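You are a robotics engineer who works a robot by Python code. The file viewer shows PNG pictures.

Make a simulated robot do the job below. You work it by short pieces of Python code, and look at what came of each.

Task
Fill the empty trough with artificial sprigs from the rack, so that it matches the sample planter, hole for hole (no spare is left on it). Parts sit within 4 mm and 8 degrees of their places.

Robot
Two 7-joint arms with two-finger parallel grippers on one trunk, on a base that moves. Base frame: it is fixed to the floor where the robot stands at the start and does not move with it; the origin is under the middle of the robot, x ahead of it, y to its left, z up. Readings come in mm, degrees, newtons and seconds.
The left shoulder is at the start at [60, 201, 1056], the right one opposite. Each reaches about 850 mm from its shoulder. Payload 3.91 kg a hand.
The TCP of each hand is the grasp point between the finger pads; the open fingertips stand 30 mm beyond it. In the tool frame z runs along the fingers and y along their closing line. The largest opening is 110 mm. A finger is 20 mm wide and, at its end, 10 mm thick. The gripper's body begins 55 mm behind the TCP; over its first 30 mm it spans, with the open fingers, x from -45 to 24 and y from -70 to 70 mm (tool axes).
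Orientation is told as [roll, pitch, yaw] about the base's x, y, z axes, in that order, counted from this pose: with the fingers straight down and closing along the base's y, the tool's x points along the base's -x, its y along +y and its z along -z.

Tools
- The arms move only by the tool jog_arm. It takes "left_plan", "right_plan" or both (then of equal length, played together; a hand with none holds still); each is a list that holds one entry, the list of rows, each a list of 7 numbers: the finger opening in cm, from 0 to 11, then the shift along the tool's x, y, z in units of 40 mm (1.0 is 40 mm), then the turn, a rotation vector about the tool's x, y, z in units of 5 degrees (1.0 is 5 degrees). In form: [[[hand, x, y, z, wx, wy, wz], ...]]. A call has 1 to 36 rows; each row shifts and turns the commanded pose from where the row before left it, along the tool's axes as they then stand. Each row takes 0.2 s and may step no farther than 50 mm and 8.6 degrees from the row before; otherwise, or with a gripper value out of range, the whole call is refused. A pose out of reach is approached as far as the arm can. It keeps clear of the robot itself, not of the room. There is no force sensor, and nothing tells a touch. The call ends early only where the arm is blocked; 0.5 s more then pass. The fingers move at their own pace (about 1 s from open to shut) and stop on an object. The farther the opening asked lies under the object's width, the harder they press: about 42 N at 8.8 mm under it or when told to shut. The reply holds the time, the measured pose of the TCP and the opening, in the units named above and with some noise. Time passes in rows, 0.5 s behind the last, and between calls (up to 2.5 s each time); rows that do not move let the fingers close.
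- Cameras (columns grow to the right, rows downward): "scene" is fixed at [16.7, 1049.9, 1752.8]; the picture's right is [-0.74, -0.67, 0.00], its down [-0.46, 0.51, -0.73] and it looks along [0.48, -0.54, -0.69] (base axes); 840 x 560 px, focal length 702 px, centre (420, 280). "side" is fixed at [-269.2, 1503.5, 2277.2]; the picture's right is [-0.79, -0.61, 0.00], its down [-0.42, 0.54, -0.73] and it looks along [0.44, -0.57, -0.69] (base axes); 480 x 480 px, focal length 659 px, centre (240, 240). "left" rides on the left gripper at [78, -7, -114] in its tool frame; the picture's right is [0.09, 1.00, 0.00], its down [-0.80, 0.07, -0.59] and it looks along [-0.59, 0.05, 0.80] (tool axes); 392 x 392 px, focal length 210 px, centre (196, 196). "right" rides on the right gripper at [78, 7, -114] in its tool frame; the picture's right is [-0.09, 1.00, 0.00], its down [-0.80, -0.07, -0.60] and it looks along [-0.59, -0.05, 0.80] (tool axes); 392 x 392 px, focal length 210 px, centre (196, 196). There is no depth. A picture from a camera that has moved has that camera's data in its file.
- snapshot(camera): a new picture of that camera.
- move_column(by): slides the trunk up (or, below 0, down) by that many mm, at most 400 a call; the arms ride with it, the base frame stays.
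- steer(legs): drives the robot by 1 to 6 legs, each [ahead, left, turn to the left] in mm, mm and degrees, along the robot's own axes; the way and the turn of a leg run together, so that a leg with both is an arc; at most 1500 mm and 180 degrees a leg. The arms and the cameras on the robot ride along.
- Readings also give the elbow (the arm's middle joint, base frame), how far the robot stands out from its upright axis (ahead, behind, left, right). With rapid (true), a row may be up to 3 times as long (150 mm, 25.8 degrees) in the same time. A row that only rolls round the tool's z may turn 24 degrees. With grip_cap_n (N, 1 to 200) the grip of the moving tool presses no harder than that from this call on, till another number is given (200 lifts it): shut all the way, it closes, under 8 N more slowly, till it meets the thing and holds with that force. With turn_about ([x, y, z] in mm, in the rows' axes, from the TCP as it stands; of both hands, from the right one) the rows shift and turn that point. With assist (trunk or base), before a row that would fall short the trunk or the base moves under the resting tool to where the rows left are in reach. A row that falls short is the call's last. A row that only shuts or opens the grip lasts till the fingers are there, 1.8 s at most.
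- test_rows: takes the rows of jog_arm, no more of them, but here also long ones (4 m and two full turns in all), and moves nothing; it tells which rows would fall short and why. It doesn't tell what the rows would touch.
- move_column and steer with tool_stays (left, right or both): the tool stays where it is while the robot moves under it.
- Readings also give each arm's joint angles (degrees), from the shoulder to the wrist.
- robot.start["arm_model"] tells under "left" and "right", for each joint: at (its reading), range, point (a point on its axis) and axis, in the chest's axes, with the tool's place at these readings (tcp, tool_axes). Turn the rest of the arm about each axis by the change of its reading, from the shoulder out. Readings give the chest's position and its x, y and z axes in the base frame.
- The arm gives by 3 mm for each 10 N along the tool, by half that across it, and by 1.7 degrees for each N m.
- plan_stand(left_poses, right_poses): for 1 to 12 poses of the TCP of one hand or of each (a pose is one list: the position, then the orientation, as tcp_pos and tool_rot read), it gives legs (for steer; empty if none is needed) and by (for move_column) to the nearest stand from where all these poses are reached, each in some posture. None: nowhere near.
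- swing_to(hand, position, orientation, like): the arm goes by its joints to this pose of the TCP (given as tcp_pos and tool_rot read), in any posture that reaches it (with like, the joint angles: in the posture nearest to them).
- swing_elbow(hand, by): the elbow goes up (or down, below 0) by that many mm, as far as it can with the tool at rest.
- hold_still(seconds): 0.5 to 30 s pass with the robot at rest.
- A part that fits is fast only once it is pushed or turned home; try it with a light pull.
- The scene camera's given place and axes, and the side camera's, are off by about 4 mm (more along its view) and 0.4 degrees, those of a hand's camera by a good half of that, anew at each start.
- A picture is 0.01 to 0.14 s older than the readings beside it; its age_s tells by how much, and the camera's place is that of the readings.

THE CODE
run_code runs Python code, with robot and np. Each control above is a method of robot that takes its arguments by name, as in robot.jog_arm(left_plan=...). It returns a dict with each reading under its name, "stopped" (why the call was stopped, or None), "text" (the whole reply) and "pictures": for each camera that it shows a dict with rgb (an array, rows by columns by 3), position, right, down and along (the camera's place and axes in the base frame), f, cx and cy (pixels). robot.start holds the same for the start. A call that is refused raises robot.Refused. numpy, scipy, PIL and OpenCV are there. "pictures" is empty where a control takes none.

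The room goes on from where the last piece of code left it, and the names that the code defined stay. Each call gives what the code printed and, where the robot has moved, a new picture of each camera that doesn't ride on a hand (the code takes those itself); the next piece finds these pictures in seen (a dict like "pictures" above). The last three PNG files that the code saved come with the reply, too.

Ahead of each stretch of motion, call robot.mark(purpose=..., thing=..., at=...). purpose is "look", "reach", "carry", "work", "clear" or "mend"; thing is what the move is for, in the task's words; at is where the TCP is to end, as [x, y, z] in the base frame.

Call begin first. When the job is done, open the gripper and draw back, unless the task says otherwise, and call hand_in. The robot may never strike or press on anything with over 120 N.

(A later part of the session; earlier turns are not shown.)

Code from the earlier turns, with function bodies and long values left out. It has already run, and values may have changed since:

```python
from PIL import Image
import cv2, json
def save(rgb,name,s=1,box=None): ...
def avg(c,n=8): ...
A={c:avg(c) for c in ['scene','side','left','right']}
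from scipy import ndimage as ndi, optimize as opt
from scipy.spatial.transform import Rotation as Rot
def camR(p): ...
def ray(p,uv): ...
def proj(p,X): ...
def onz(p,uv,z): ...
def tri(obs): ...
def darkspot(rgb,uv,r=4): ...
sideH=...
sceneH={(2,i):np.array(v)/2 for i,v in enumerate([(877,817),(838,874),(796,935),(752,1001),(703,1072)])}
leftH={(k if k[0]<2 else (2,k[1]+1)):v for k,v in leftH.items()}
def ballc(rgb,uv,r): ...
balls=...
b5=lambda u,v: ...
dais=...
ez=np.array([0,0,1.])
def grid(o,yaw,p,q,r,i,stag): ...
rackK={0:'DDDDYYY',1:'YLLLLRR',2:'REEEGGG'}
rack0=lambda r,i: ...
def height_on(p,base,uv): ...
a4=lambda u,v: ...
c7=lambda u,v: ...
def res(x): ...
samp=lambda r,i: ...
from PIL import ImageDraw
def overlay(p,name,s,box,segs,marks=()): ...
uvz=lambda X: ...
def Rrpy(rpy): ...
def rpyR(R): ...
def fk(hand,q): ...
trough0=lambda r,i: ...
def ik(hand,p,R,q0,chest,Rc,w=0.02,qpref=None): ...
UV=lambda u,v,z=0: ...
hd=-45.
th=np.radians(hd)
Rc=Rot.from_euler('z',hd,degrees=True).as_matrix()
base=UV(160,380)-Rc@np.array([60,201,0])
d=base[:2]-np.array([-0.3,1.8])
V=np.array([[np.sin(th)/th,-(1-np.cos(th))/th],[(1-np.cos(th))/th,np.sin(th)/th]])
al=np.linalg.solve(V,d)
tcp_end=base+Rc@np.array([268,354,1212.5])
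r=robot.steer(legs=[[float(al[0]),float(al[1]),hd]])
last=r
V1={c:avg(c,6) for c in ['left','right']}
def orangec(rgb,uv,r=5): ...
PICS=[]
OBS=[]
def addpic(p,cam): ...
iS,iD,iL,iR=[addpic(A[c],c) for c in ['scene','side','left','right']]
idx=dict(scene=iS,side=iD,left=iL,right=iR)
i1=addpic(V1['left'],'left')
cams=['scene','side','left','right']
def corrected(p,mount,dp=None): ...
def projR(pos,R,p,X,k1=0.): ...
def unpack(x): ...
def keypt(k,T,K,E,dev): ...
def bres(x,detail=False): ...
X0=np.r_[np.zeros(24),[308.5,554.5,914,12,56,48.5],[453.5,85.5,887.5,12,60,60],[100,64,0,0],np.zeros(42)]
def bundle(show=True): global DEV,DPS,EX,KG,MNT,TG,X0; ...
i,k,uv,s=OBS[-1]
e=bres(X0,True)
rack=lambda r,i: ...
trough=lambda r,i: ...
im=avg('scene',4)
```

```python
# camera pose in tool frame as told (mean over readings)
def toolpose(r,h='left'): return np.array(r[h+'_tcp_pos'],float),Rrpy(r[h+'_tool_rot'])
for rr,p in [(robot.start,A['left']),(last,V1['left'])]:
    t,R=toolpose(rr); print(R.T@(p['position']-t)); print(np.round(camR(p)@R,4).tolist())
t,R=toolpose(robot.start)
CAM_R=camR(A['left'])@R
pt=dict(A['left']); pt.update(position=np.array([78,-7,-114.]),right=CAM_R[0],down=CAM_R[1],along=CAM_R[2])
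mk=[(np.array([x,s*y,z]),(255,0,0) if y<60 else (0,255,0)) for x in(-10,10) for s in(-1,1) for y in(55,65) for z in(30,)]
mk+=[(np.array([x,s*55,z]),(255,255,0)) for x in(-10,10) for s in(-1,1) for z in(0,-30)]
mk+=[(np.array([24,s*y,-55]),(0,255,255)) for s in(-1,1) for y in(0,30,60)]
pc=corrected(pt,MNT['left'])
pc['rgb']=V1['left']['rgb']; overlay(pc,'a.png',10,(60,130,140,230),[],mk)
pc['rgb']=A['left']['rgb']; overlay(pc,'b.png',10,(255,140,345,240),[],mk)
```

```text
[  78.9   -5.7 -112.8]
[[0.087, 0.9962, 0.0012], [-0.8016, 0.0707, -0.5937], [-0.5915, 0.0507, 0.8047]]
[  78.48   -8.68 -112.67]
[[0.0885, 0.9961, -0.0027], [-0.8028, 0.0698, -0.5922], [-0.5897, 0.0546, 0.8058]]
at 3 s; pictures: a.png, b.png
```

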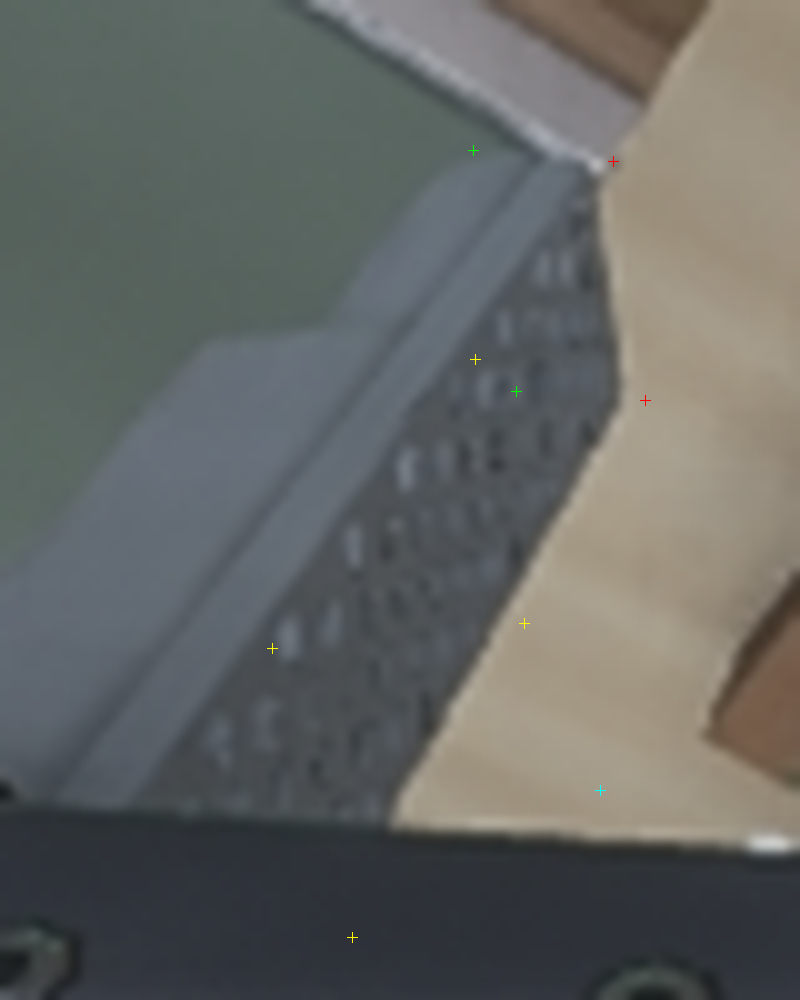

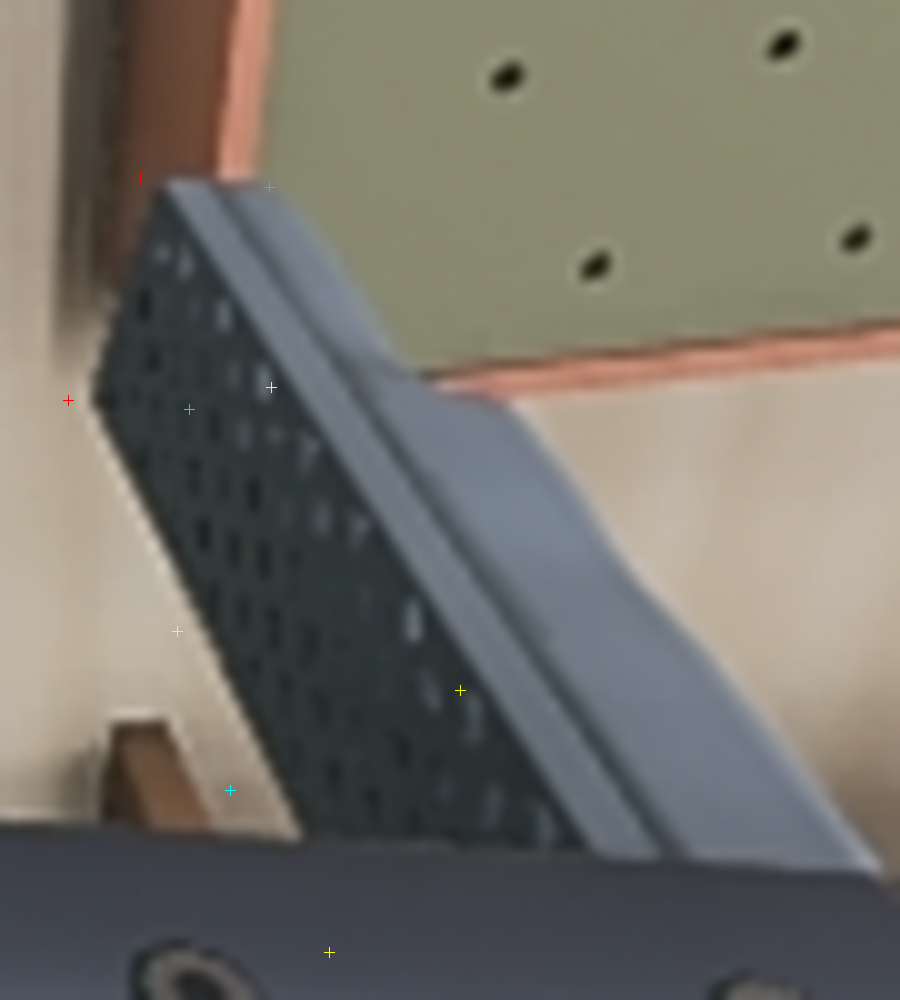

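```python
# finger corners as a pseudo picture in the tool frame
iF=addpic(pt,'left')
for sx_,sy_,uv in [(10,-1,(60+59.0,130+16.0)),(-10,-1,(60+62.2,130+40.0)),(10,1,(255+16.5,140+17.8)),(-10,1,(255+9.2,140+40.0))]:
    OBS.append((iF,('F',sx_,sy_),np.array(uv),0.3))
def keypt(k,T,K,E,dev):
    if k[0]=='F': return np.array([k[1],k[2]*(56.75+E[3]),30.])
    if k[0]=='T': return grid(T[:3],np.radians(T[3]),56,49,k[1],k[2],True)
    b=grid(K[:3],np.radians(K[3]),60,62,k[1],k[2],False)
    if k[0]=='K': return b
    if k[0]=='H': return b+ez*(E[0] if rackK[k[1]][k[2]]=='Y' else E[1])+np.r_[dev[k[1],k[2]],0]
def bres(x,detail=False):
    M,T,K,E,dev,DP=unpack(x)
    C=[corrected(p,M[c],DP[i] if c in('left','right') else None) for i,(c,p) in enumerate(PICS)]
    CR=[(q['position'],np.array([q['right'],q['down'],q['along']])) for q in C]
    kp={k:keypt(k,T,K,E,dev) for k in set(o[1] for o in OBS)}
    out=[(projR(*CR[i],C[i],kp[k])-uv)/s for i,k,uv,s in OBS]
    if detail: return np.array(out)*np.array([o[3] for o in OBS])[:,None]
    DW=np.tile([.7,.7,.7,.08,.08,.08],(len(DP),1)); DW[iF]=[.3,.3,.3,.05,.05,.05]
    pr=[M['scene']/[4,4,6,.4,.4,.4],M['side']/[4,4,6,.4,.4,.4],M['left']/[2.4,2.4,3,.25,.25,.25],M['right']/[2.4,2.4,3,.25,.25,.25],
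        (E[:2]-[100,64])/2,E[2:]/[0.01,1],(K[4:]-[60,62]),(T[4:]-[56,49]),dev.ravel()/0.5,(DP/DW).ravel()]
    return np.concatenate([np.ravel(out)]+pr)
bundle()

CP,CR_=toolpose(last); COPEN=110.
LOG=[]
def Rhand(yaw,tilt=15): return Rrpy([0,-tilt,12+yaw])
def rounded(pts,rad,n=16):
    pts=[np.array(p,float) for p in pts]; out=[pts[0]]
    rad=np.broadcast_to(rad,max(len(pts)-2,0))
    for i in range(1,len(pts)-1):
        a,b,c=pts[i-1],pts[i],pts[i+1]
        la,lc=np.linalg.norm(a-b),np.linalg.norm(c-b)
        ra=min(rad[i-1],la*(1 if i==1 else .5)); rc=min(rad[i-1],lc*(1 if i==len(pts)-2 else .5))
        p0=b+(a-b)/max(la,1e-9)*ra; p1=b+(c-b)/max(lc,1e-9)*rc
        for t in np.linspace(0,1,n): out.append((1-t)**2*p0+2*t*(1-t)*b+t*t*p1)
    out.append(pts[-1]); return np.array(out)
def plan_path(pts,R0_,R1_,rad=30,v0=12,v1=10,vmax=46,acc=14,turn=(0.1,0.9)):
    """poses along a rounded polyline; the turn runs over the given part of the way"""
    P_=rounded(pts,rad); s=np.r_[0,np.cumsum(np.linalg.norm(np.diff(P_,axis=0),axis=1))]; L=s[-1]
    rv=Rot.from_matrix(R1_@R0_.T).as_rotvec(); ang=np.degrees(np.linalg.norm(rv))
    ss=np.linspace(0,L,600)
    v=np.minimum(vmax,np.minimum(np.sqrt(v0**2+2*acc*ss),np.sqrt(v1**2+2*acc*(L-ss))))
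    fr=lambda x:(lambda t:0.5*t+0.5*t*t*(3-2*t))(np.clip((x/L-turn[0])/(turn[1]-turn[0]),0,1))
    dens=np.maximum(1/v,np.gradient(fr(ss),ss)*ang/8.0)
    T_=np.r_[0,np.cumsum((dens[1:]+dens[:-1])/2*np.diff(ss))]; n=max(int(np.ceil(T_[-1])),1)
    si=np.interp(np.linspace(0,T_[-1],n+1)[1:],T_,ss)
    return [(np.array([np.interp(x,s,P_[:,k]) for k in range(3)]),Rot.from_rotvec(rv*fr(x)).as_matrix()@R0_) for x in si]
def to_rows(poses,opens):
    p,R=CP.copy(),CR_.copy(); rows=[]
    opens=np.broadcast_to(opens,len(poses))
    for (q,Q),o in zip(poses,opens):
        rows.append([float(o)/10]+[float(v) for v in R.T@(q-p)/40]+[float(v) for v in np.degrees(Rot.from_matrix(R.T@Q).as_rotvec())/5])
        p,R=q,Q
    return rows
def run(poses,opens,**kw):
    global CP,CR_,COPEN,last
    rows=to_rows(poses,opens)
    r=robot.jog_arm(left_plan=[rows],**kw); last=r
    CP,CR_=poses[-1][0].copy(),poses[-1][1].copy(); COPEN=rows[-1][0]*10
    t,R=toolpose(r); dr=np.degrees(Rot.from_matrix(R@CR_.T).as_rotvec())
    LOG.append((CP.copy(),CR_.copy(),t,R,r['left_opening']))
    print(f"t={r['time_s']} rows={len(rows)} meas-cmd",t-CP,'rot',dr,'open',r['left_opening'],'q',np.round(r['left_joint angles']).astype(int).tolist(),'STOPPED '+str(r['stopped']) if r['stopped'] else '')
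    if r['stopped']: print(r['text']); raise RuntimeError('stopped')
    return r
def test(poses,opens):
    return robot.test_rows(left_plan=[to_rows(poses,opens)])['text']
fl=lambda p:[round(float(v),1) for v in p]
GR=dict(D=(68,14))
def tcp_for(base,k,R): return base+ez*GR[k][0]-R[:,2]*GR[k][1]
Rd=Rhand(-45)
g=tcp_for(rack(0,0),'D',Rd); hov=g+ez*32
ps=plan_path([CP,hov+ez*60,hov],CR_,Rd,rad=60,turn=(0,0.8))
print(len(ps),test(ps,58))
robot.mark(purpose='reach',thing='daisy sprig in the rack',at=fl(g))
r=run(ps,58); print(r['text'])
H1=avg('left',6); save(H1['rgb'],'a.png',4)
```

```text
rms 0.07058986279510575 max 0.22745423798815523
scene [ 0.69  1.6   3.39  0.13  0.2  -0.07]
side [-1.   -0.18  0.61  0.15  0.11 -0.06]
left [ 0.45  1.72  0.21  0.18 -0.06 -0.24]
right [ 0.29  0.66  0.48  0.07 -0.03  0.05]
left sd [0.57 0.61 1.26 0.16 0.14 0.1 ]
T [310.83 558.82 911.3   11.99  56.    49.  ] [1.05 0.96 1.34 0.12 1.   1.  ]
K [456.97  87.95 883.53  12.14  60.    62.  ] [1.23 0.88 2.05 0.15 1.   1.  ]
E [99.81 64.19 -0.    0.12] -4.49456838826488e-20 0.01
[[-0.18 -0.03  0.12  0.17 -0.28 -0.09  0.11]
 [-0.08 -0.   -0.09 -0.22  0.26  0.02  0.07]] [0.16 0.04]
11 every row is in reach
t=6.0 rows=11 meas-cmd [-1.14  1.58 -0.45] rot [ 0.33  0.15 -0.25] open 58.0 q [16, 31, 25, 91, -46, 56, 39] 
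time_s: 6.0
left_tcp_pos: [452.8, 91.5, 996.6]
left_tool_rot: [0.2, -14.7, -33.3]
left_opening: 58.0
left_joint angles: [15.5, 30.9, 25.4, 90.6, -45.5, 56.2, 38.7]
left_elbow: [296.5, 385.2, 1313.4]
right_tcp_pos: [128.7, 103.0, 1226.3]
right_tool_rot: [-0.1, 0.1, -44.5]
right_opening: 110.2
right_joint angles: [-60.1, 19.5, -8.0, 78.4, -9.6, 98.2, 52.1]
right_elbow: [-177.8, 63.8, 1388.1]
left joints allow a turn about the tool's z of: [220.0, -180.0]
trunk travel left (down, up): [-500.0, 90.0]
robot x, y, heading: [-111.1, 298.1, -44.5]
stands out: [578.0, 287.0, 421.0, 296.0]
chest position: [-106.7, 300.4, 1057.0]
chest axes: [[0.7133, -0.7008, -0.0016], [0.7008, 0.7133, -0.0007], [0.0016, -0.0006, 1.0]]
at 6 s; pictures: scene, side, a.png
```

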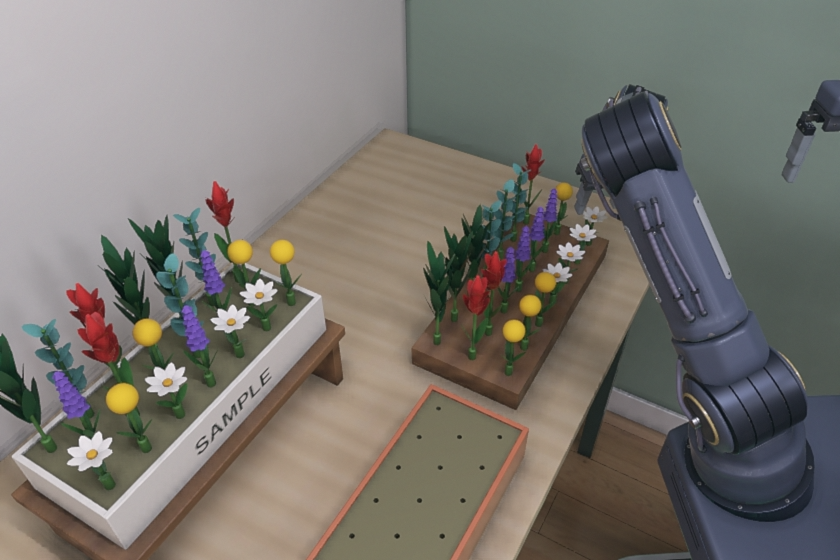

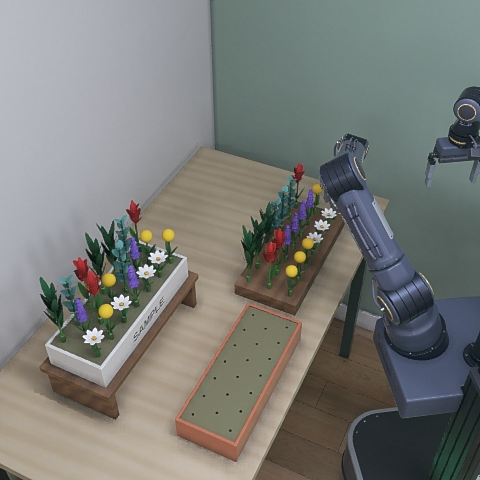

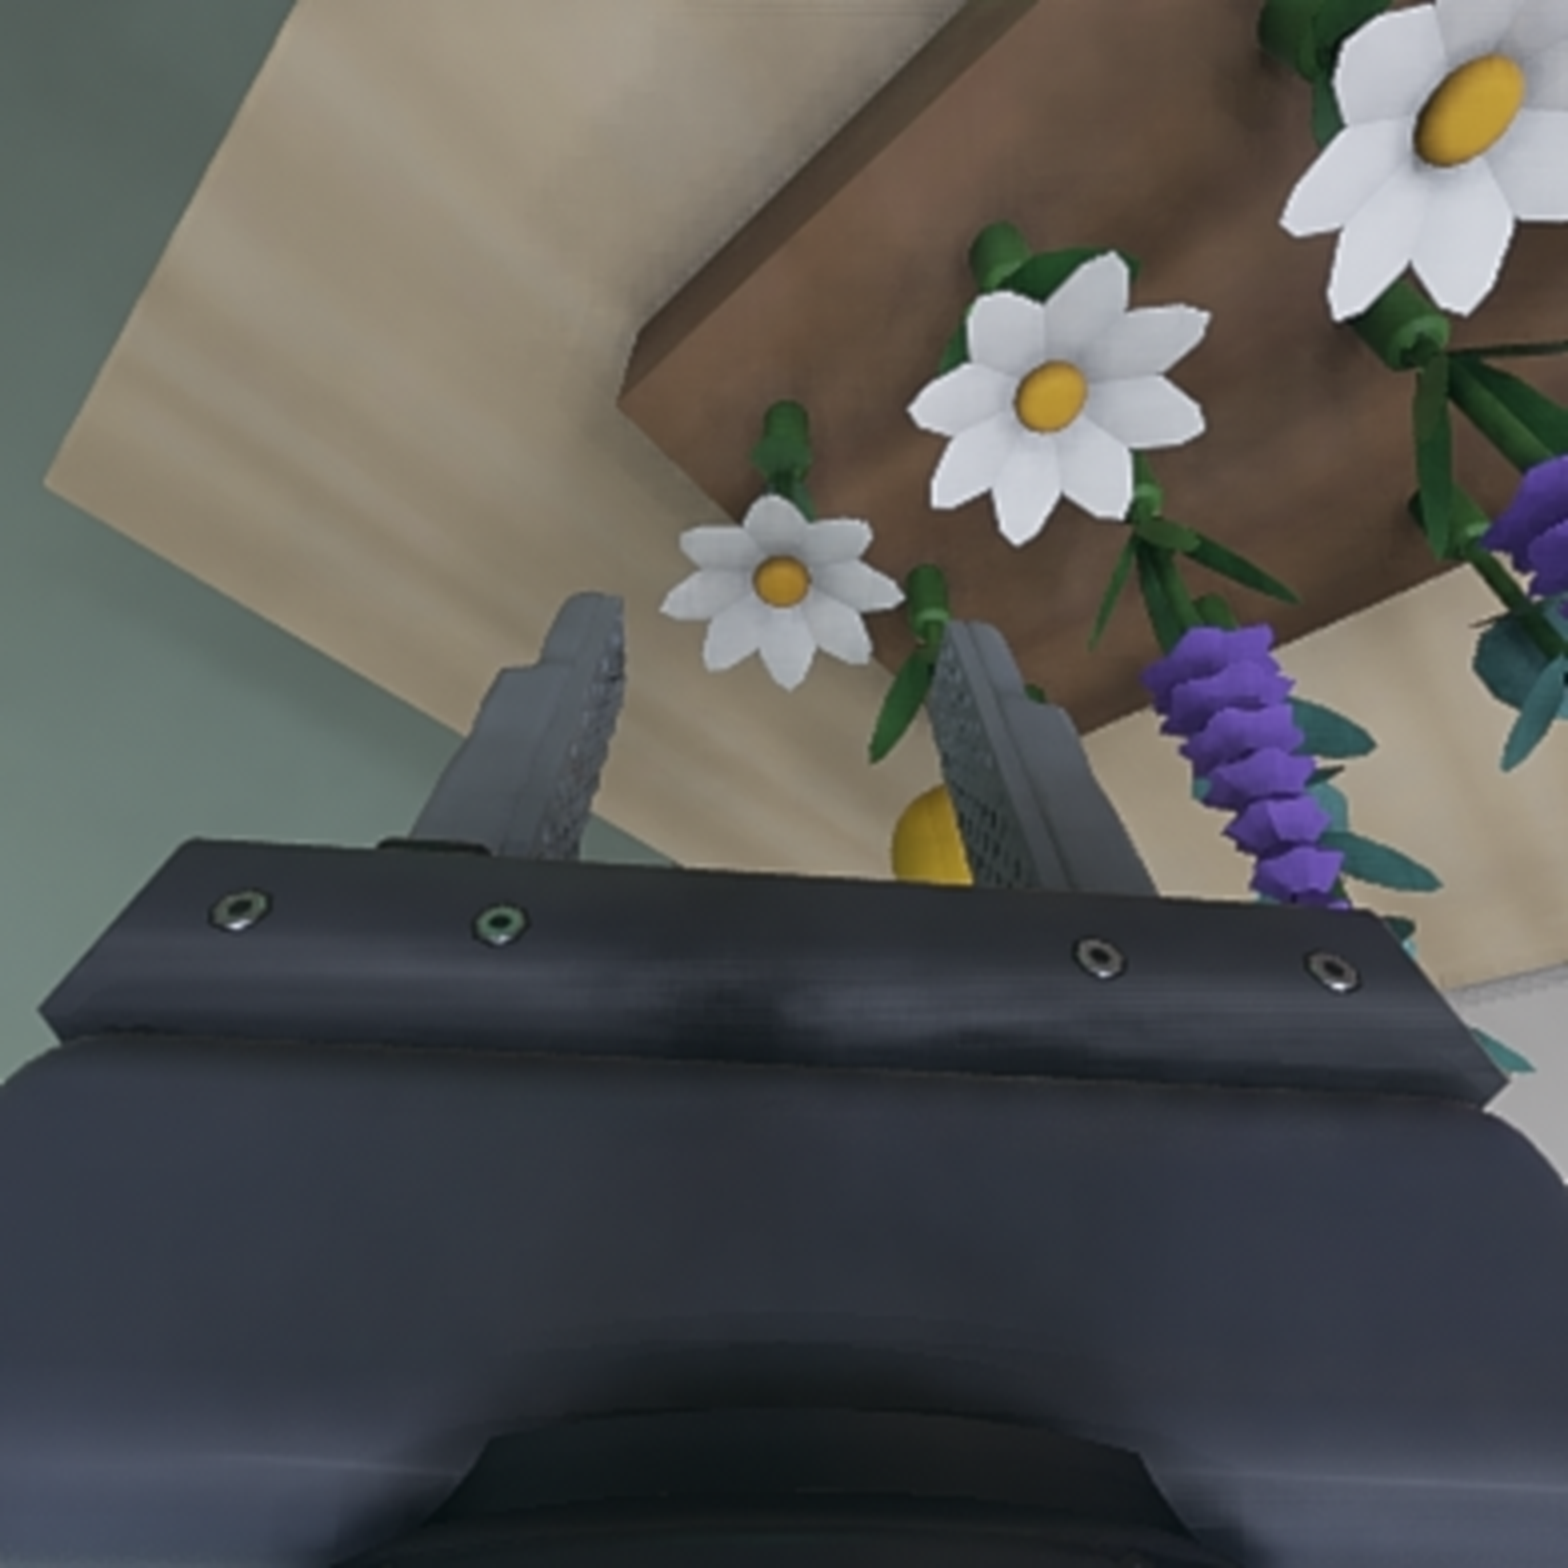

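```python
def orangec(rgb,uv,r=5):
    a=np.asarray(rgb,np.float32); x,y=int(uv[0]),int(uv[1]); x0,y0=max(x-r,0),max(y-r,0)
    w=cv2.resize(a[y0:y+r+1,x0:x+r+1],None,fx=6,fy=6,interpolation=cv2.INTER_CUBIC)
    s=(w[...,0]-w[...,2])/(w[...,0]+20)
    m=s>0.5*np.percentile(s,99); lab,n=ndi.label(m); l=lab[int((uv[1]-y0)*6),int((uv[0]-x0)*6)]
    cy,cx=ndi.center_of_mass(lab==l); return np.array([x0+(cx+.5)/6,y0+(cy+.5)/6])
ih=addpic(H1,'left')
for i_,uv,r_ in [(0,(195.5,145.3),11),(1,(263,99.3),14),(2,(367.5,27.7),20)]:
    c=orangec(H1['rgb'],uv,r_); print(c); OBS.append((ih,('H',0,i_),c,0.5))
bundle(); print(DPS[2:])
def campose(p,i=None): return corrected(p,MNT['left'],DPS[i] if i is not None else None)
def tool_from_cam(pc):
    ptc=corrected(pt,MNT['left'],DPS[iF]); R=camR(pc).T@camR(ptc); return pc['position']-R@ptc['position'],R
pc=campose(H1,ih); t,R=tool_from_cam(pc)
print('tool by camera - cmd',t-CP,np.degrees(Rot.from_matrix(R@CR_.T).as_rotvec()))
hd_=keypt(('H',0,0),TG,KG,EX,DEV); print('head in tool',R.T@(hd_-t),'base in tool',R.T@(rack(0,0)-t))
for h in (68,72,76):
    tips=np.array([onz(pc,np.array(u)/4,KG[2]+h) for u in [(660,608),(905,597),(790,691),(680,540),(868,523),(708,670),(870,663)]])
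    print(h,np.linalg.norm(tips[:,:2]-hd_[:2],axis=1))
mk=[(rack(r_,i_)+ez*h+np.r_[6*np.cos(a),6*np.sin(a),0],(255,0,0) if h==0 else (255,255,0)) for r_ in range(3) for i_ in range(3) for h in (0,18) for a in np.arange(0,6.28,0.52)]
def overlay(p,name,s,box,segs=(),marks=(),ms=1):
    im=Image.fromarray(np.clip(p['rgb'],0,255).astype(np.uint8)).crop(box); im=im.resize((int(im.width*s),int(im.height*s)),Image.LANCZOS)
    d=ImageDraw.Draw(im)
    T=lambda X:tuple((proj(p,X)-box[:2])*s)
    for a,b,t in segs:
        d.line([T(a),T(b)],fill=(255,255,255),width=1); d.text(T(b),t,fill=(0,0,0),font_size=22,stroke_width=2,stroke_fill=(255,255,255))
    for X,col in marks:
        u,v=T(X); d.ellipse([u-ms,v-ms,u+ms,v+ms],fill=col)
    if name: im.save(name)
    return im
overlay(pc,'a.png',6,(150,30,380,200),[],mk)
```

```text
[195.49 145.4 ]
[262.79  99.25]
[367.54  27.71]
rms 0.07279906730548477 max 0.29131654947613583
scene [ 1.06  1.36  3.21  0.11  0.24 -0.03]
side [-0.71 -0.33  0.62  0.14  0.13 -0.02]
left [ 0.35  1.52 -0.18  0.27 -0.09 -0.22]
right [ 0.33  1.18  0.36  0.12 -0.04  0.08]
left sd [0.53 0.58 1.18 0.14 0.12 0.09]
T [311.18 558.72 911.84  12.04  56.    49.  ] [1.02 0.83 1.23 0.11 1.   1.  ]
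K [457.79  88.04 884.17  12.22  60.    62.  ] [1.   0.7  1.87 0.14 1.   1.  ]
E [99.76 64.24  0.    0.24] 3.0308104350876155e-22 0.009999999999999998
[[-0.13 -0.03  0.12  0.15 -0.28 -0.1   0.12]
 [-0.04 -0.05 -0.09 -0.23  0.26  0.03  0.09]] [0.13 0.01]
[[ 0.17  0.27  0.07 -0.01  0.02 -0.01]
 [ 0.09  0.02  0.04  0.    0.01 -0.01]
 [ 0.15 -0.27  0.15  0.01  0.02 -0.  ]
 [-0.    0.02  0.01  0.01 -0.   -0.01]
 [-0.44  0.   -0.21 -0.   -0.02  0.  ]]
tool by camera - cmd [-0.28  1.41  0.11] [ 0.32  0.2  -0.03]
head in tool [ 7.32 -0.74 48.47] base in tool [ 23.49  -0.82 110.64]
68 [25.46 25.16 27.99 22.97 23.21 27.14 27.21]
72 [24.31 24.62 24.   24.1  24.95 23.84 24.36]
76 [23.59 24.51 20.02 25.51 26.85 20.72 21.8 ]
at 6 s; pictures: a.png
```

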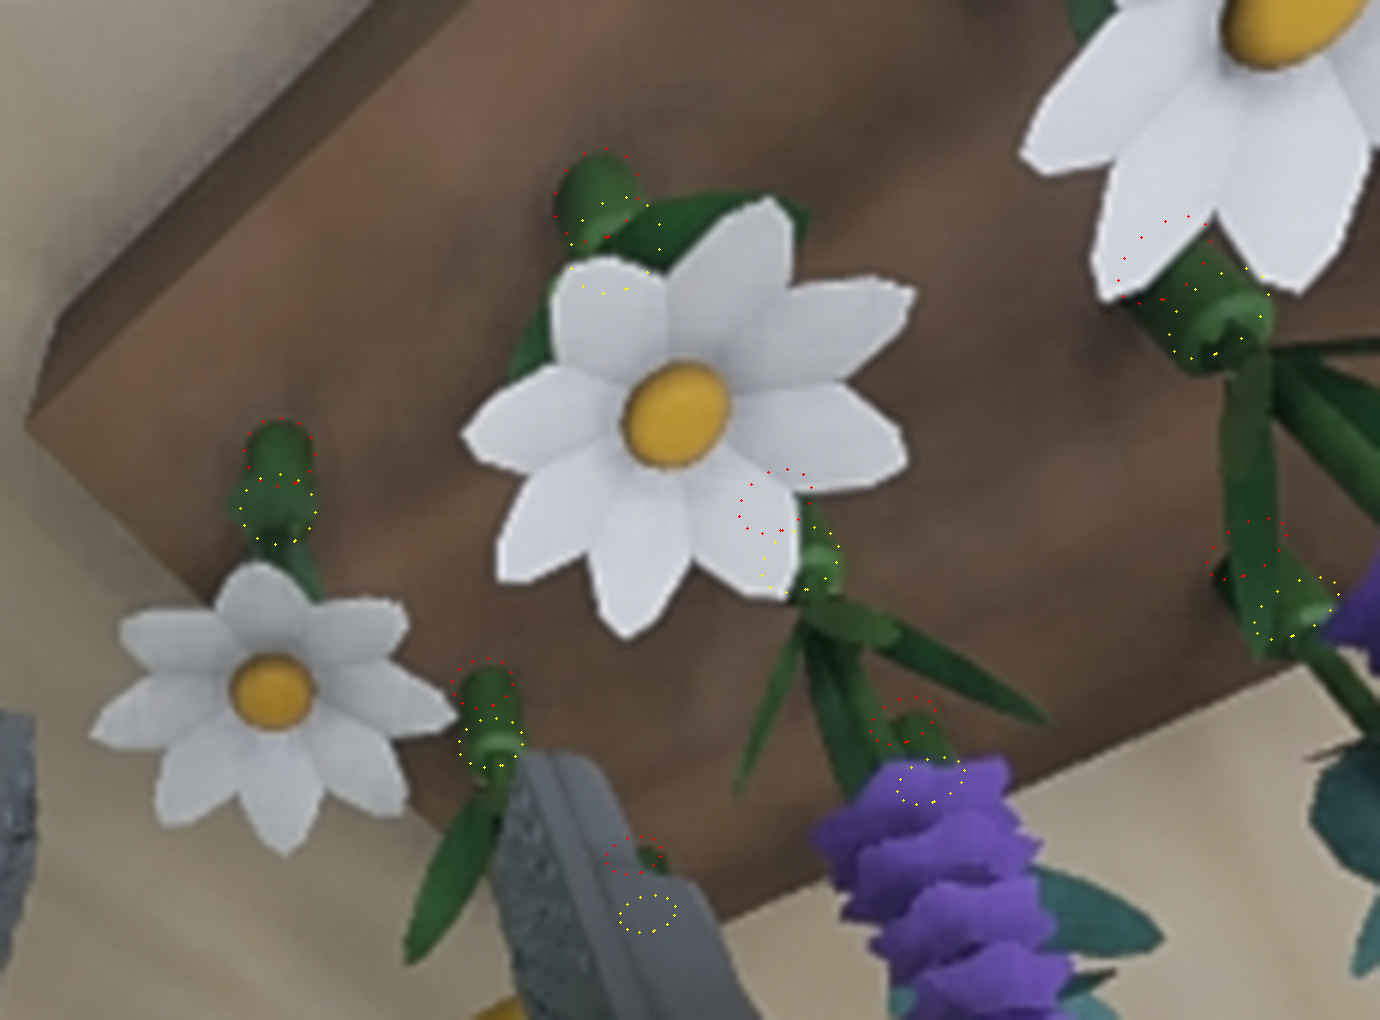

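```python
CP,CR_=t.copy(),R.copy()
g=tcp_for(rack(0,0),'D',Rd)
robot.mark(purpose='reach',thing='daisy sprig in the rack',at=fl(g))
ps=plan_path([CP,g],CR_,Rd,v0=10,v1=6)
r=run(ps+[ps[-1]]*2,[58]*(len(ps)+1)+[0],grip_cap_n=15)
H2=avg('left',6); save(H2['rgb'],'a.png',4)
t,R=tool_from_cam(campose(H2)); print(t-CP,np.degrees(Rot.from_matrix(R@CR_.T).as_rotvec()))
```

```text
t=8.3 rows=5 meas-cmd [-0.95  0.68 -0.2 ] rot [-0.27 -0.06 -0.05] open 47.5 q [16, 33, 23, 93, -48, 51, 41] 
[-0.92  0.07 -0.44] [-0.29 -0.13 -0.01]
at 8 s; pictures: scene, side, a.png
```

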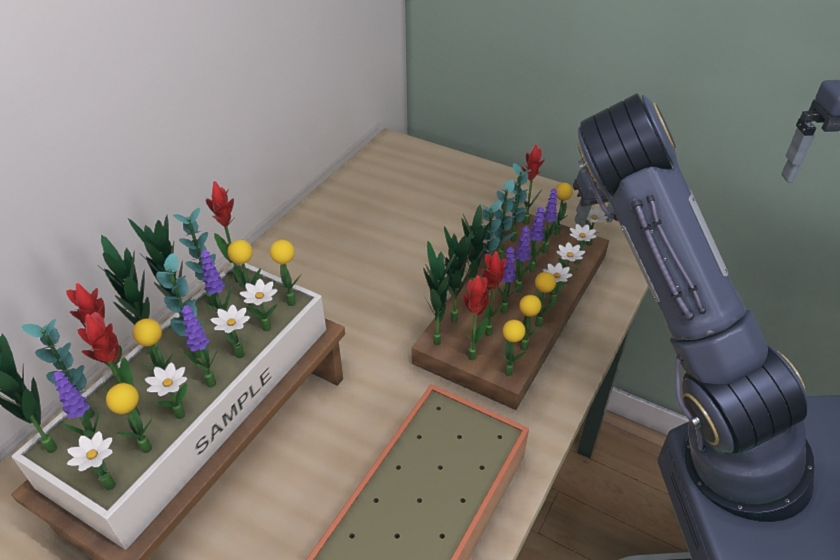

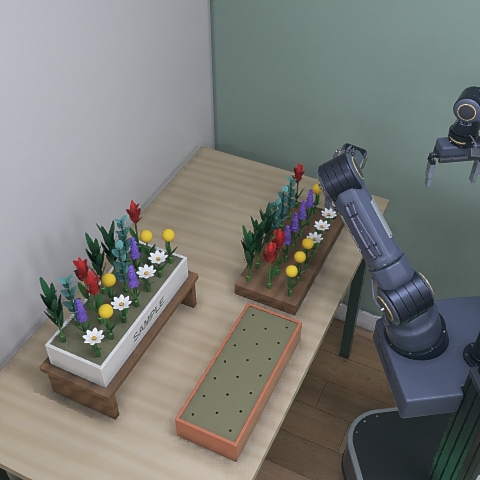

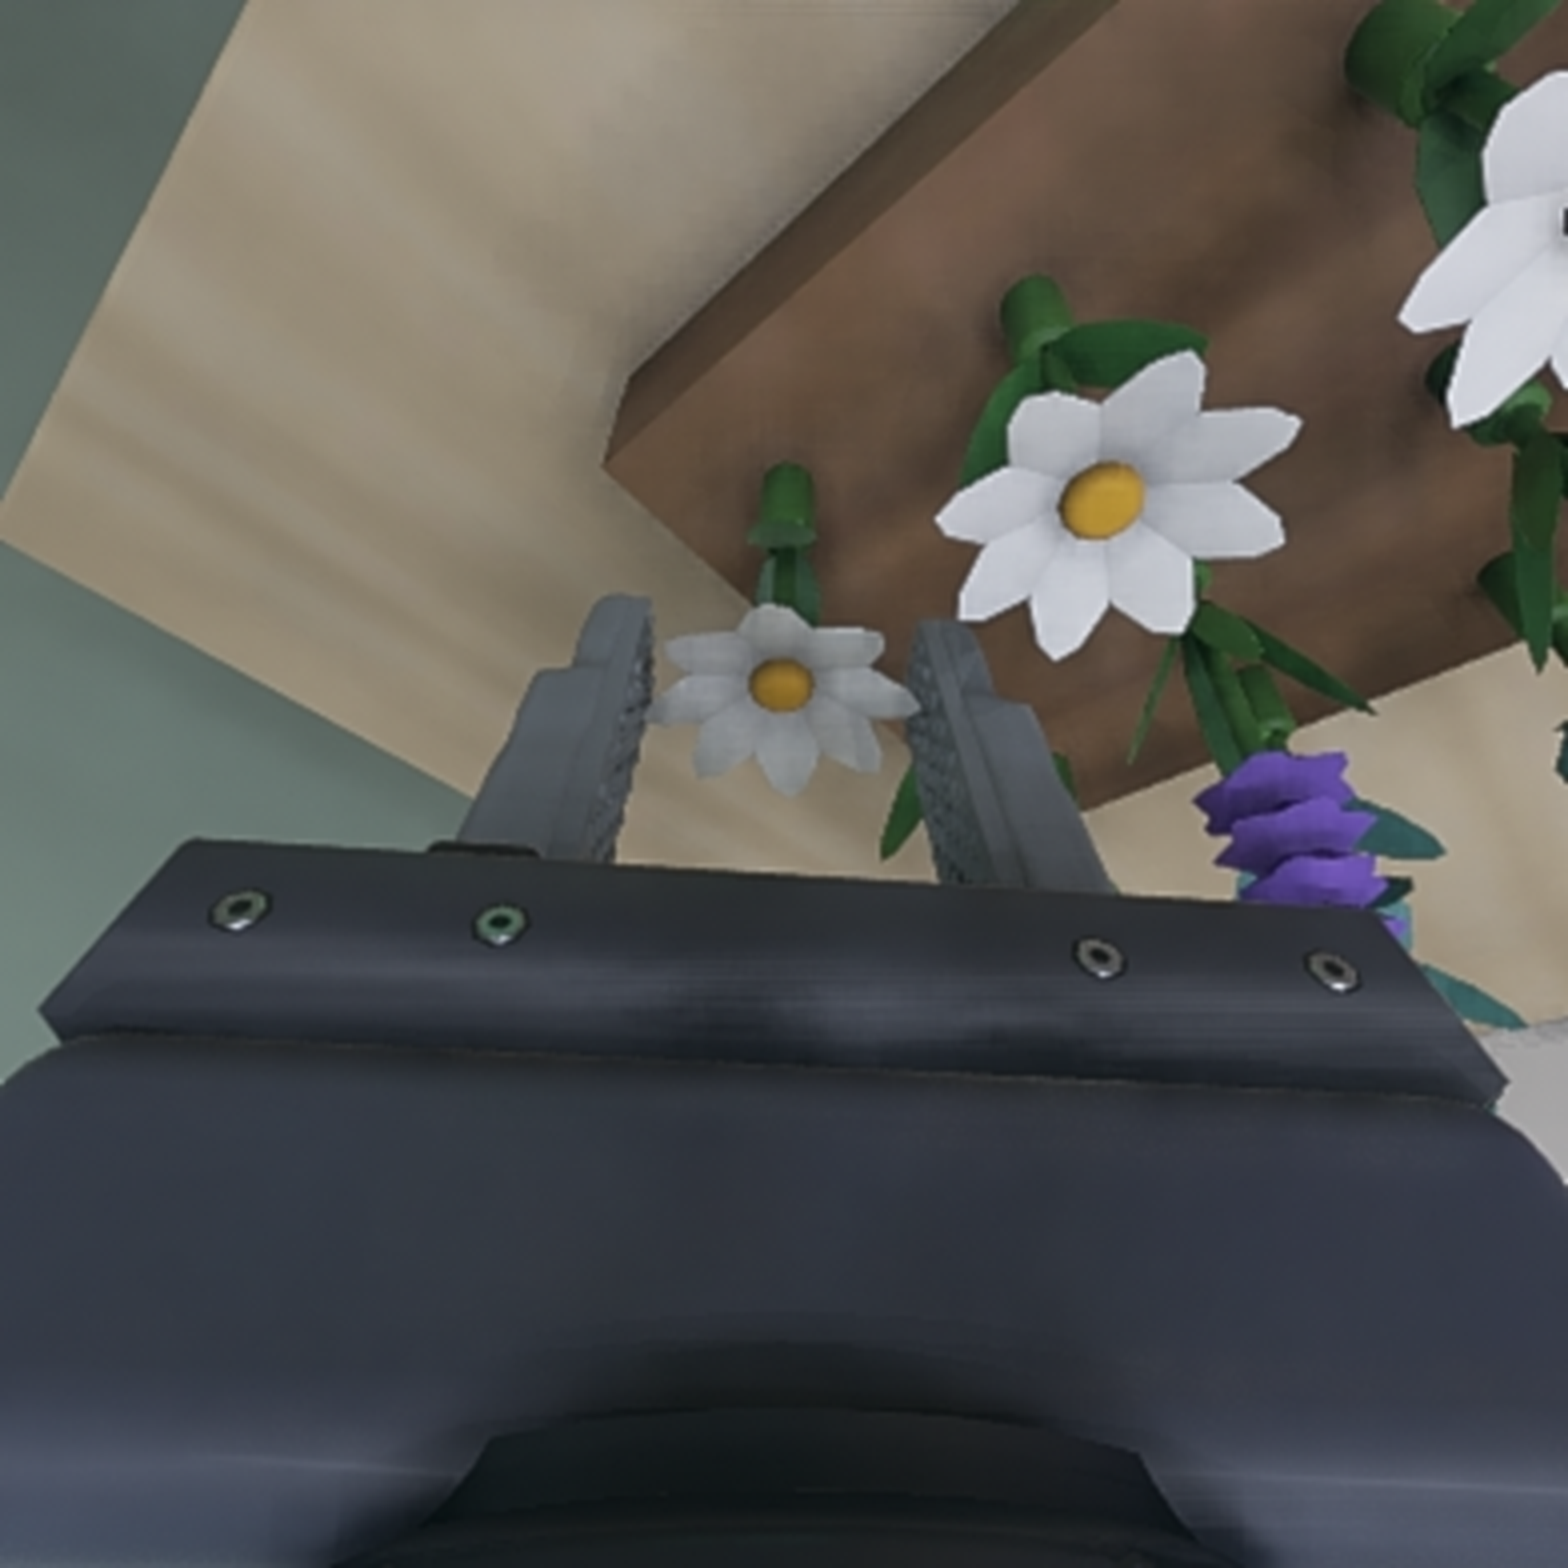

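```python
ih2=addpic(H2,'left')
OBS.append((ih2,('H',0,1),orangec(H2['rgb'],(275.5,125),15),0.5))
tG,RG=t.copy(),R.copy()
base_in_tool=RG.T@(rack(0,0)-tG); ax_in_tool=RG.T@ez; print(base_in_tool,ax_in_tool)
off=CP-rack(0,0)
tgt=trough(0,6)+off
pts=[CP,CP+ez*55,UV(392,40,CP[2]+85),UV(398,450,CP[2]+90),tgt+ez*50]
ps=plan_path(pts,CR_,CR_,rad=[20,50,80],v0=8)
print(len(ps),test(ps,0))
robot.mark(purpose='carry',thing='daisy sprig',at=fl(tgt))
r=run(ps,0)
H3=avg('left',6); save(H3['rgb'],'a.png',4)
S3=avg('scene',4); D3=avg('side',4); save(D3['rgb'],'b.png',6,(150,290,330,470))
```

```text
[17.08  0.68 79.38] [-0.26 -0.   -0.96]
22 every row is in reach
t=13.8 rows=22 meas-cmd [-2.65 -1.6  -3.36] rot [-0.3  -0.28  0.27] open 47.5 q [-14, -48, -90, 62, -33, 87, -86]
at 14 s; pictures: scene, side, a.png, b.png
```

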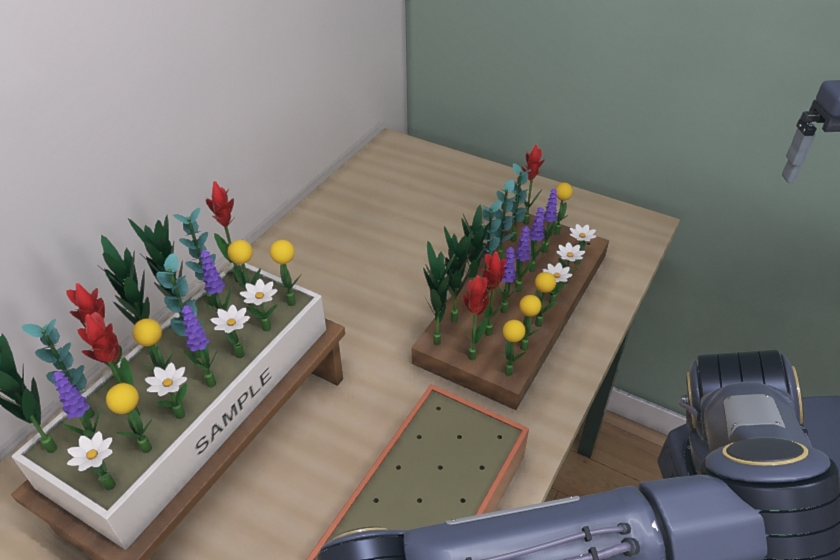

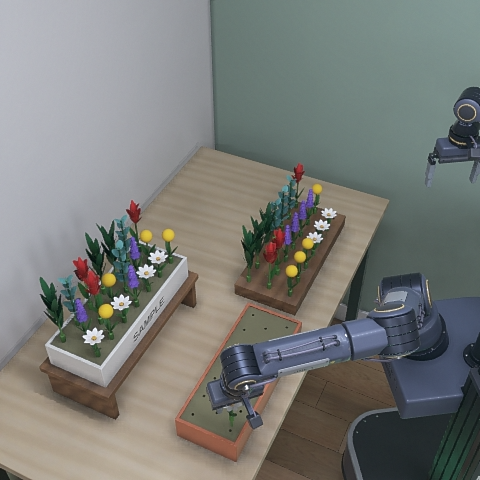

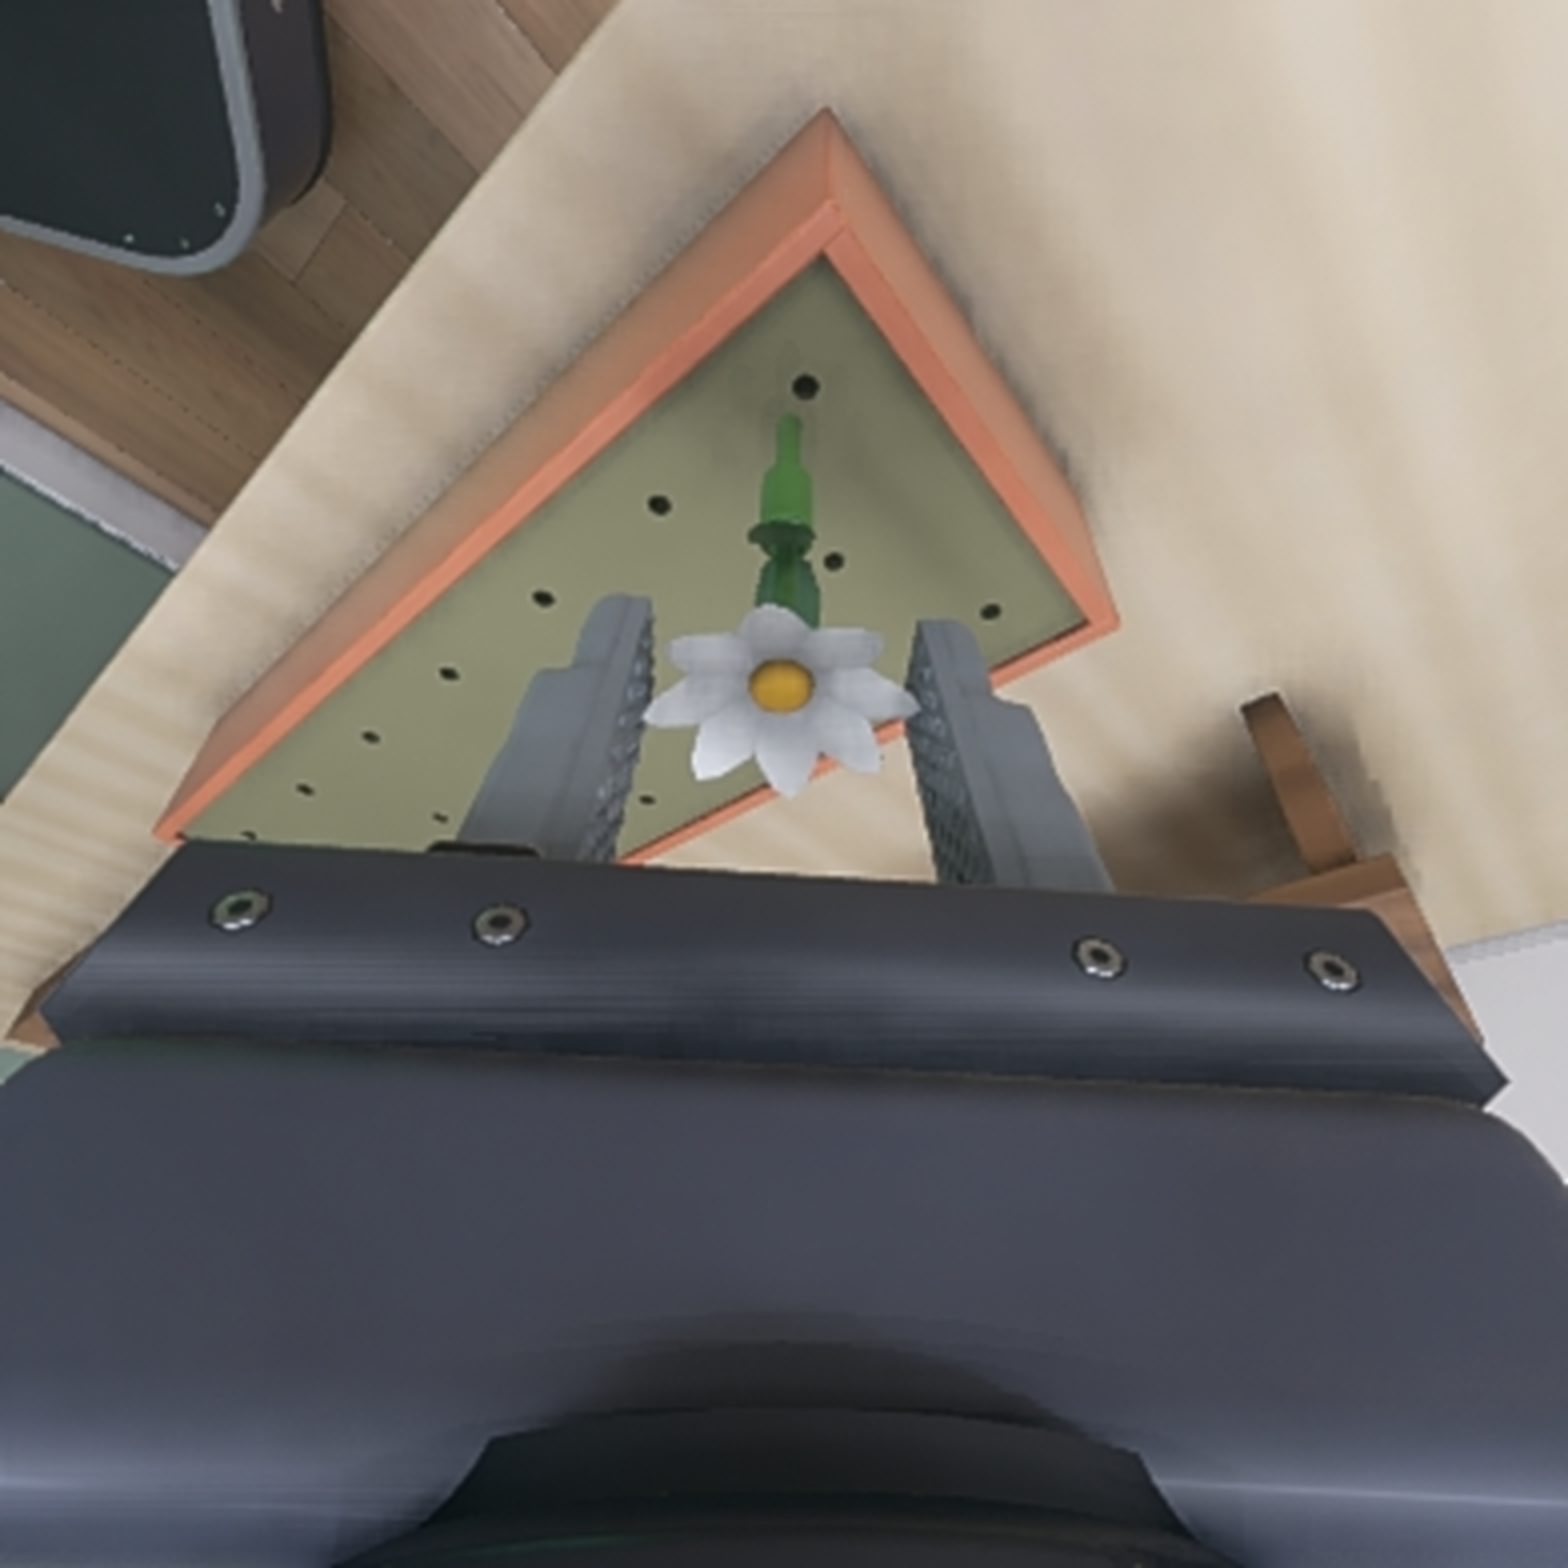

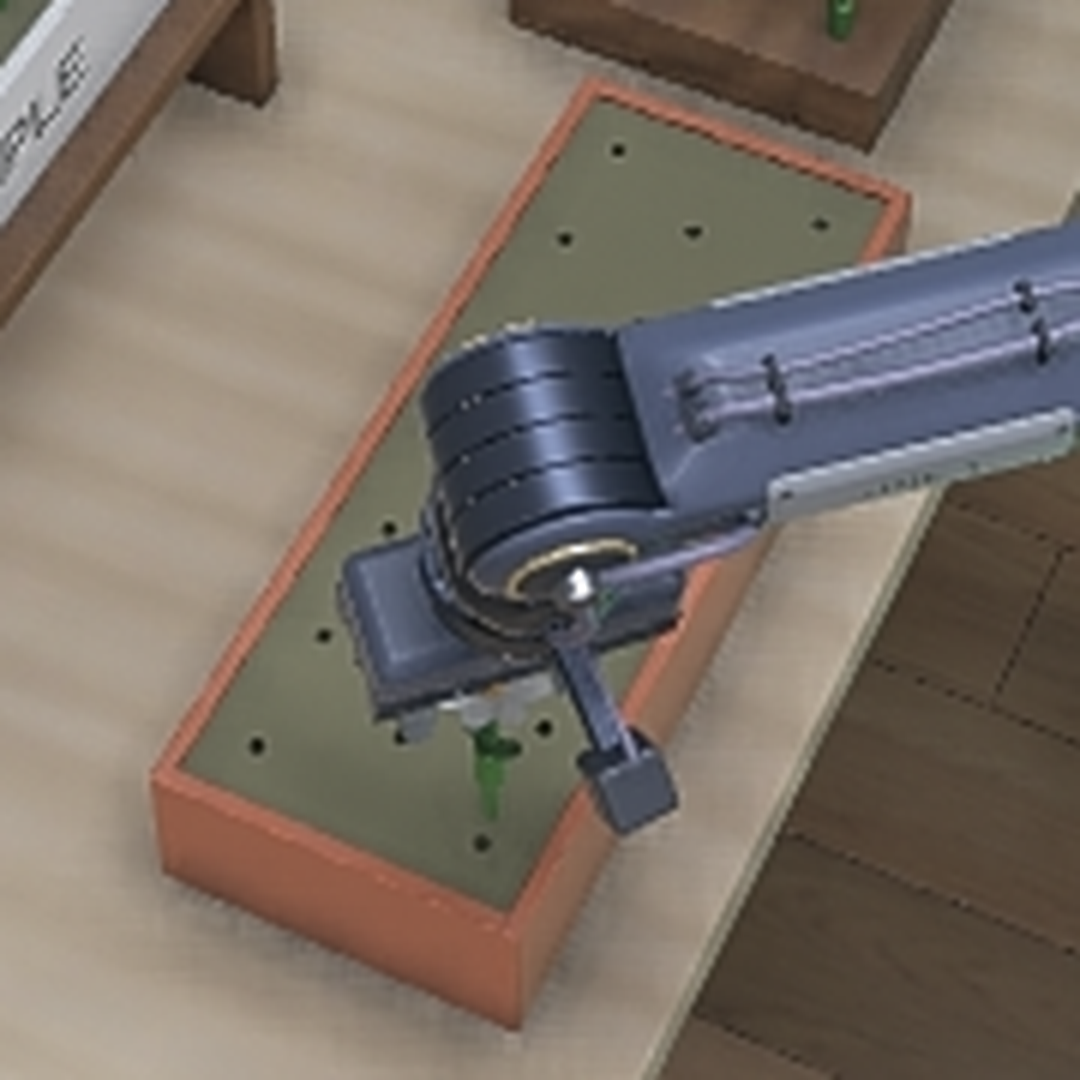

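```python
def holefind(rgb,uv,rad):
    """centre of a dark ellipse; None if not clean"""
    a=np.asarray(rgb,np.float32); r=int(np.ceil(rad*1.3+3)); x,y=int(uv[0]),int(uv[1])
    if x-r<1 or y-r<1 or x+r>a.shape[1]-3 or y+r>a.shape[0]-3: return None
    for it in range(2):
        if x-r<0 or y-r<0 or x+r>=a.shape[1] or y+r>=a.shape[0]: return None
        w=a[y-r:y+r+1,x-r:x+r+1]; yy,xx=np.mgrid[-r:r+1,-r:r+1]; rr=np.hypot(xx,yy)
        g=w.mean(2); ring=(rr>r-1.2)&(rr<=r+.3)
        bg=np.median(g[ring]); lo=g[rr<r-1].min()
        if lo>0.62*bg: return None
        d=np.clip((bg-g)/(bg-lo),0,1); d=np.clip((d-0.25)/0.5,0,1)*(rr<=r-1)
        c=np.array([x+.5+(d*xx).sum()/d.sum(),y+.5+(d*yy).sum()/d.sum()]); x,y=int(c[0]),int(c[1])
    col=w[ring]; ch=col/col.sum(1,keepdims=True)
    if g[ring].std()>0.09*bg or ch.std(0).max()>0.012 or not(0.33<np.median(ch[:,1])<0.39 and np.median(ch[:,2])<0.31): return None
    return c,np.sqrt(d.sum()/np.pi)
TK=[(r_,i_) for r_ in range(3) for i_ in range(6 if r_==1 else 7)]
FILLED={}
def find_holes(p,tol=3.5):
    pc=campose(p); out={}
    for k in TK:
        if k in FILLED: continue
        X=trough(*k); z=(X-pc['position'])@pc['along']
        if z<40: continue
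        uv=proj(pc,X); h=holefind(p['rgb'],uv,3.6*p['f']/z)
        if h is not None and np.linalg.norm(h[0]-uv)<tol: out[k]=h[0]
    return out
hs=find_holes(H3); print({k:(v-proj(campose(H3),trough(*k))).round(2).tolist() for k,v in hs.items()})
i3=addpic(H3,'left')
for k,uv in hs.items(): OBS.append((i3,('T',)+k,uv,0.2))
bundle(); print(DPS[2:])
pc=campose(H3,i3); t,R=tool_from_cam(pc); print(t-CP,np.degrees(Rot.from_matrix(R@CR_.T).as_rotvec()))
tG,RG=tool_from_cam(campose(H2,ih2)); base_in_tool=RG.T@(rack(0,0)-tG); ax_in_tool=RG.T@ez
B=t+R@base_in_tool; ax=R@ax_in_tool; print('base - hole',B-trough(0,6),ax)
circ=lambda c,rad,col,n=16:[(c+np.r_[rad*np.cos(a),rad*np.sin(a),0],col) for a in np.arange(n)*2*np.pi/n]
mk=circ(B,5.5,(255,0,0))+circ(B+ax*18,5.5,(255,255,0))+circ(B-ax*25,3,(0,0,255))+circ(B-ax*30,3,(255,0,255))+circ(trough(0,6),3.5,(255,255,255))
im1=overlay(pc,None,16,(180,85,215,145),[],mk,1.5); im2=overlay(pc,None,16,(180,85,215,145))
ds=corrected(D3,MNT['side']); im3=overlay(ds,None,24,(220,402,245,442),[],mk,1.5)
Image.fromarray(np.hstack([np.array(im1),np.array(im2),np.array(im3)])).save('a.png')
```

```text
{(0, 1): [0.52, 0.05], (0, 2): [0.53, 0.24], (0, 3): [0.4, 0.14], (0, 4): [0.42, 0.32], (0, 5): [0.29, 0.31], (0, 6): [0.11, 0.39], (2, 6): [0.23, 0.26]}
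rms 0.07140092483004316 max 0.2876985597347641
scene [ 0.87  1.35  3.43  0.11  0.23 -0.04]
side [-0.79 -0.35  0.8   0.14  0.13 -0.03]
left [ 0.55  1.5  -0.21  0.28 -0.02 -0.22]
right [ 0.34  1.19  0.42  0.12 -0.04  0.07]
left sd [0.45 0.53 1.14 0.11 0.09 0.07]
T [311.39 558.6  911.73  12.03  56.    49.  ] [0.85 0.67 1.06 0.07 1.   1.  ]
K [457.8   87.99 884.2   12.2   60.    62.  ] [0.95 0.61 1.79 0.12 1.   1.  ]
E [99.74 64.26  0.    0.24] 1.4053602465322019e-21 0.01
[[-0.13 -0.04  0.13  0.15 -0.28 -0.09  0.12]
 [-0.02 -0.01 -0.09 -0.25  0.25  0.02  0.08]] [0.14 0.02]
[[ 0.17  0.33  0.08 -0.02  0.02 -0.02]
 [ 0.1   0.02  0.04  0.    0.01 -0.01]
 [ 0.28 -0.19  0.11  0.    0.03 -0.01]
 [-0.    0.02  0.01  0.01 -0.   -0.01]
 [-0.45 -0.03 -0.2   0.   -0.02  0.  ]
 [ 0.06 -0.17  0.04  0.    0.    0.  ]
 [-0.19  0.06 -0.01  0.01 -0.01  0.03]]
[-3.14 -2.5  -3.41] [-0.24 -0.35  0.35]
base - hole [-2.23 -2.24 47.13] [-0. -0.  1.]
at 14 s; pictures: a.png
```

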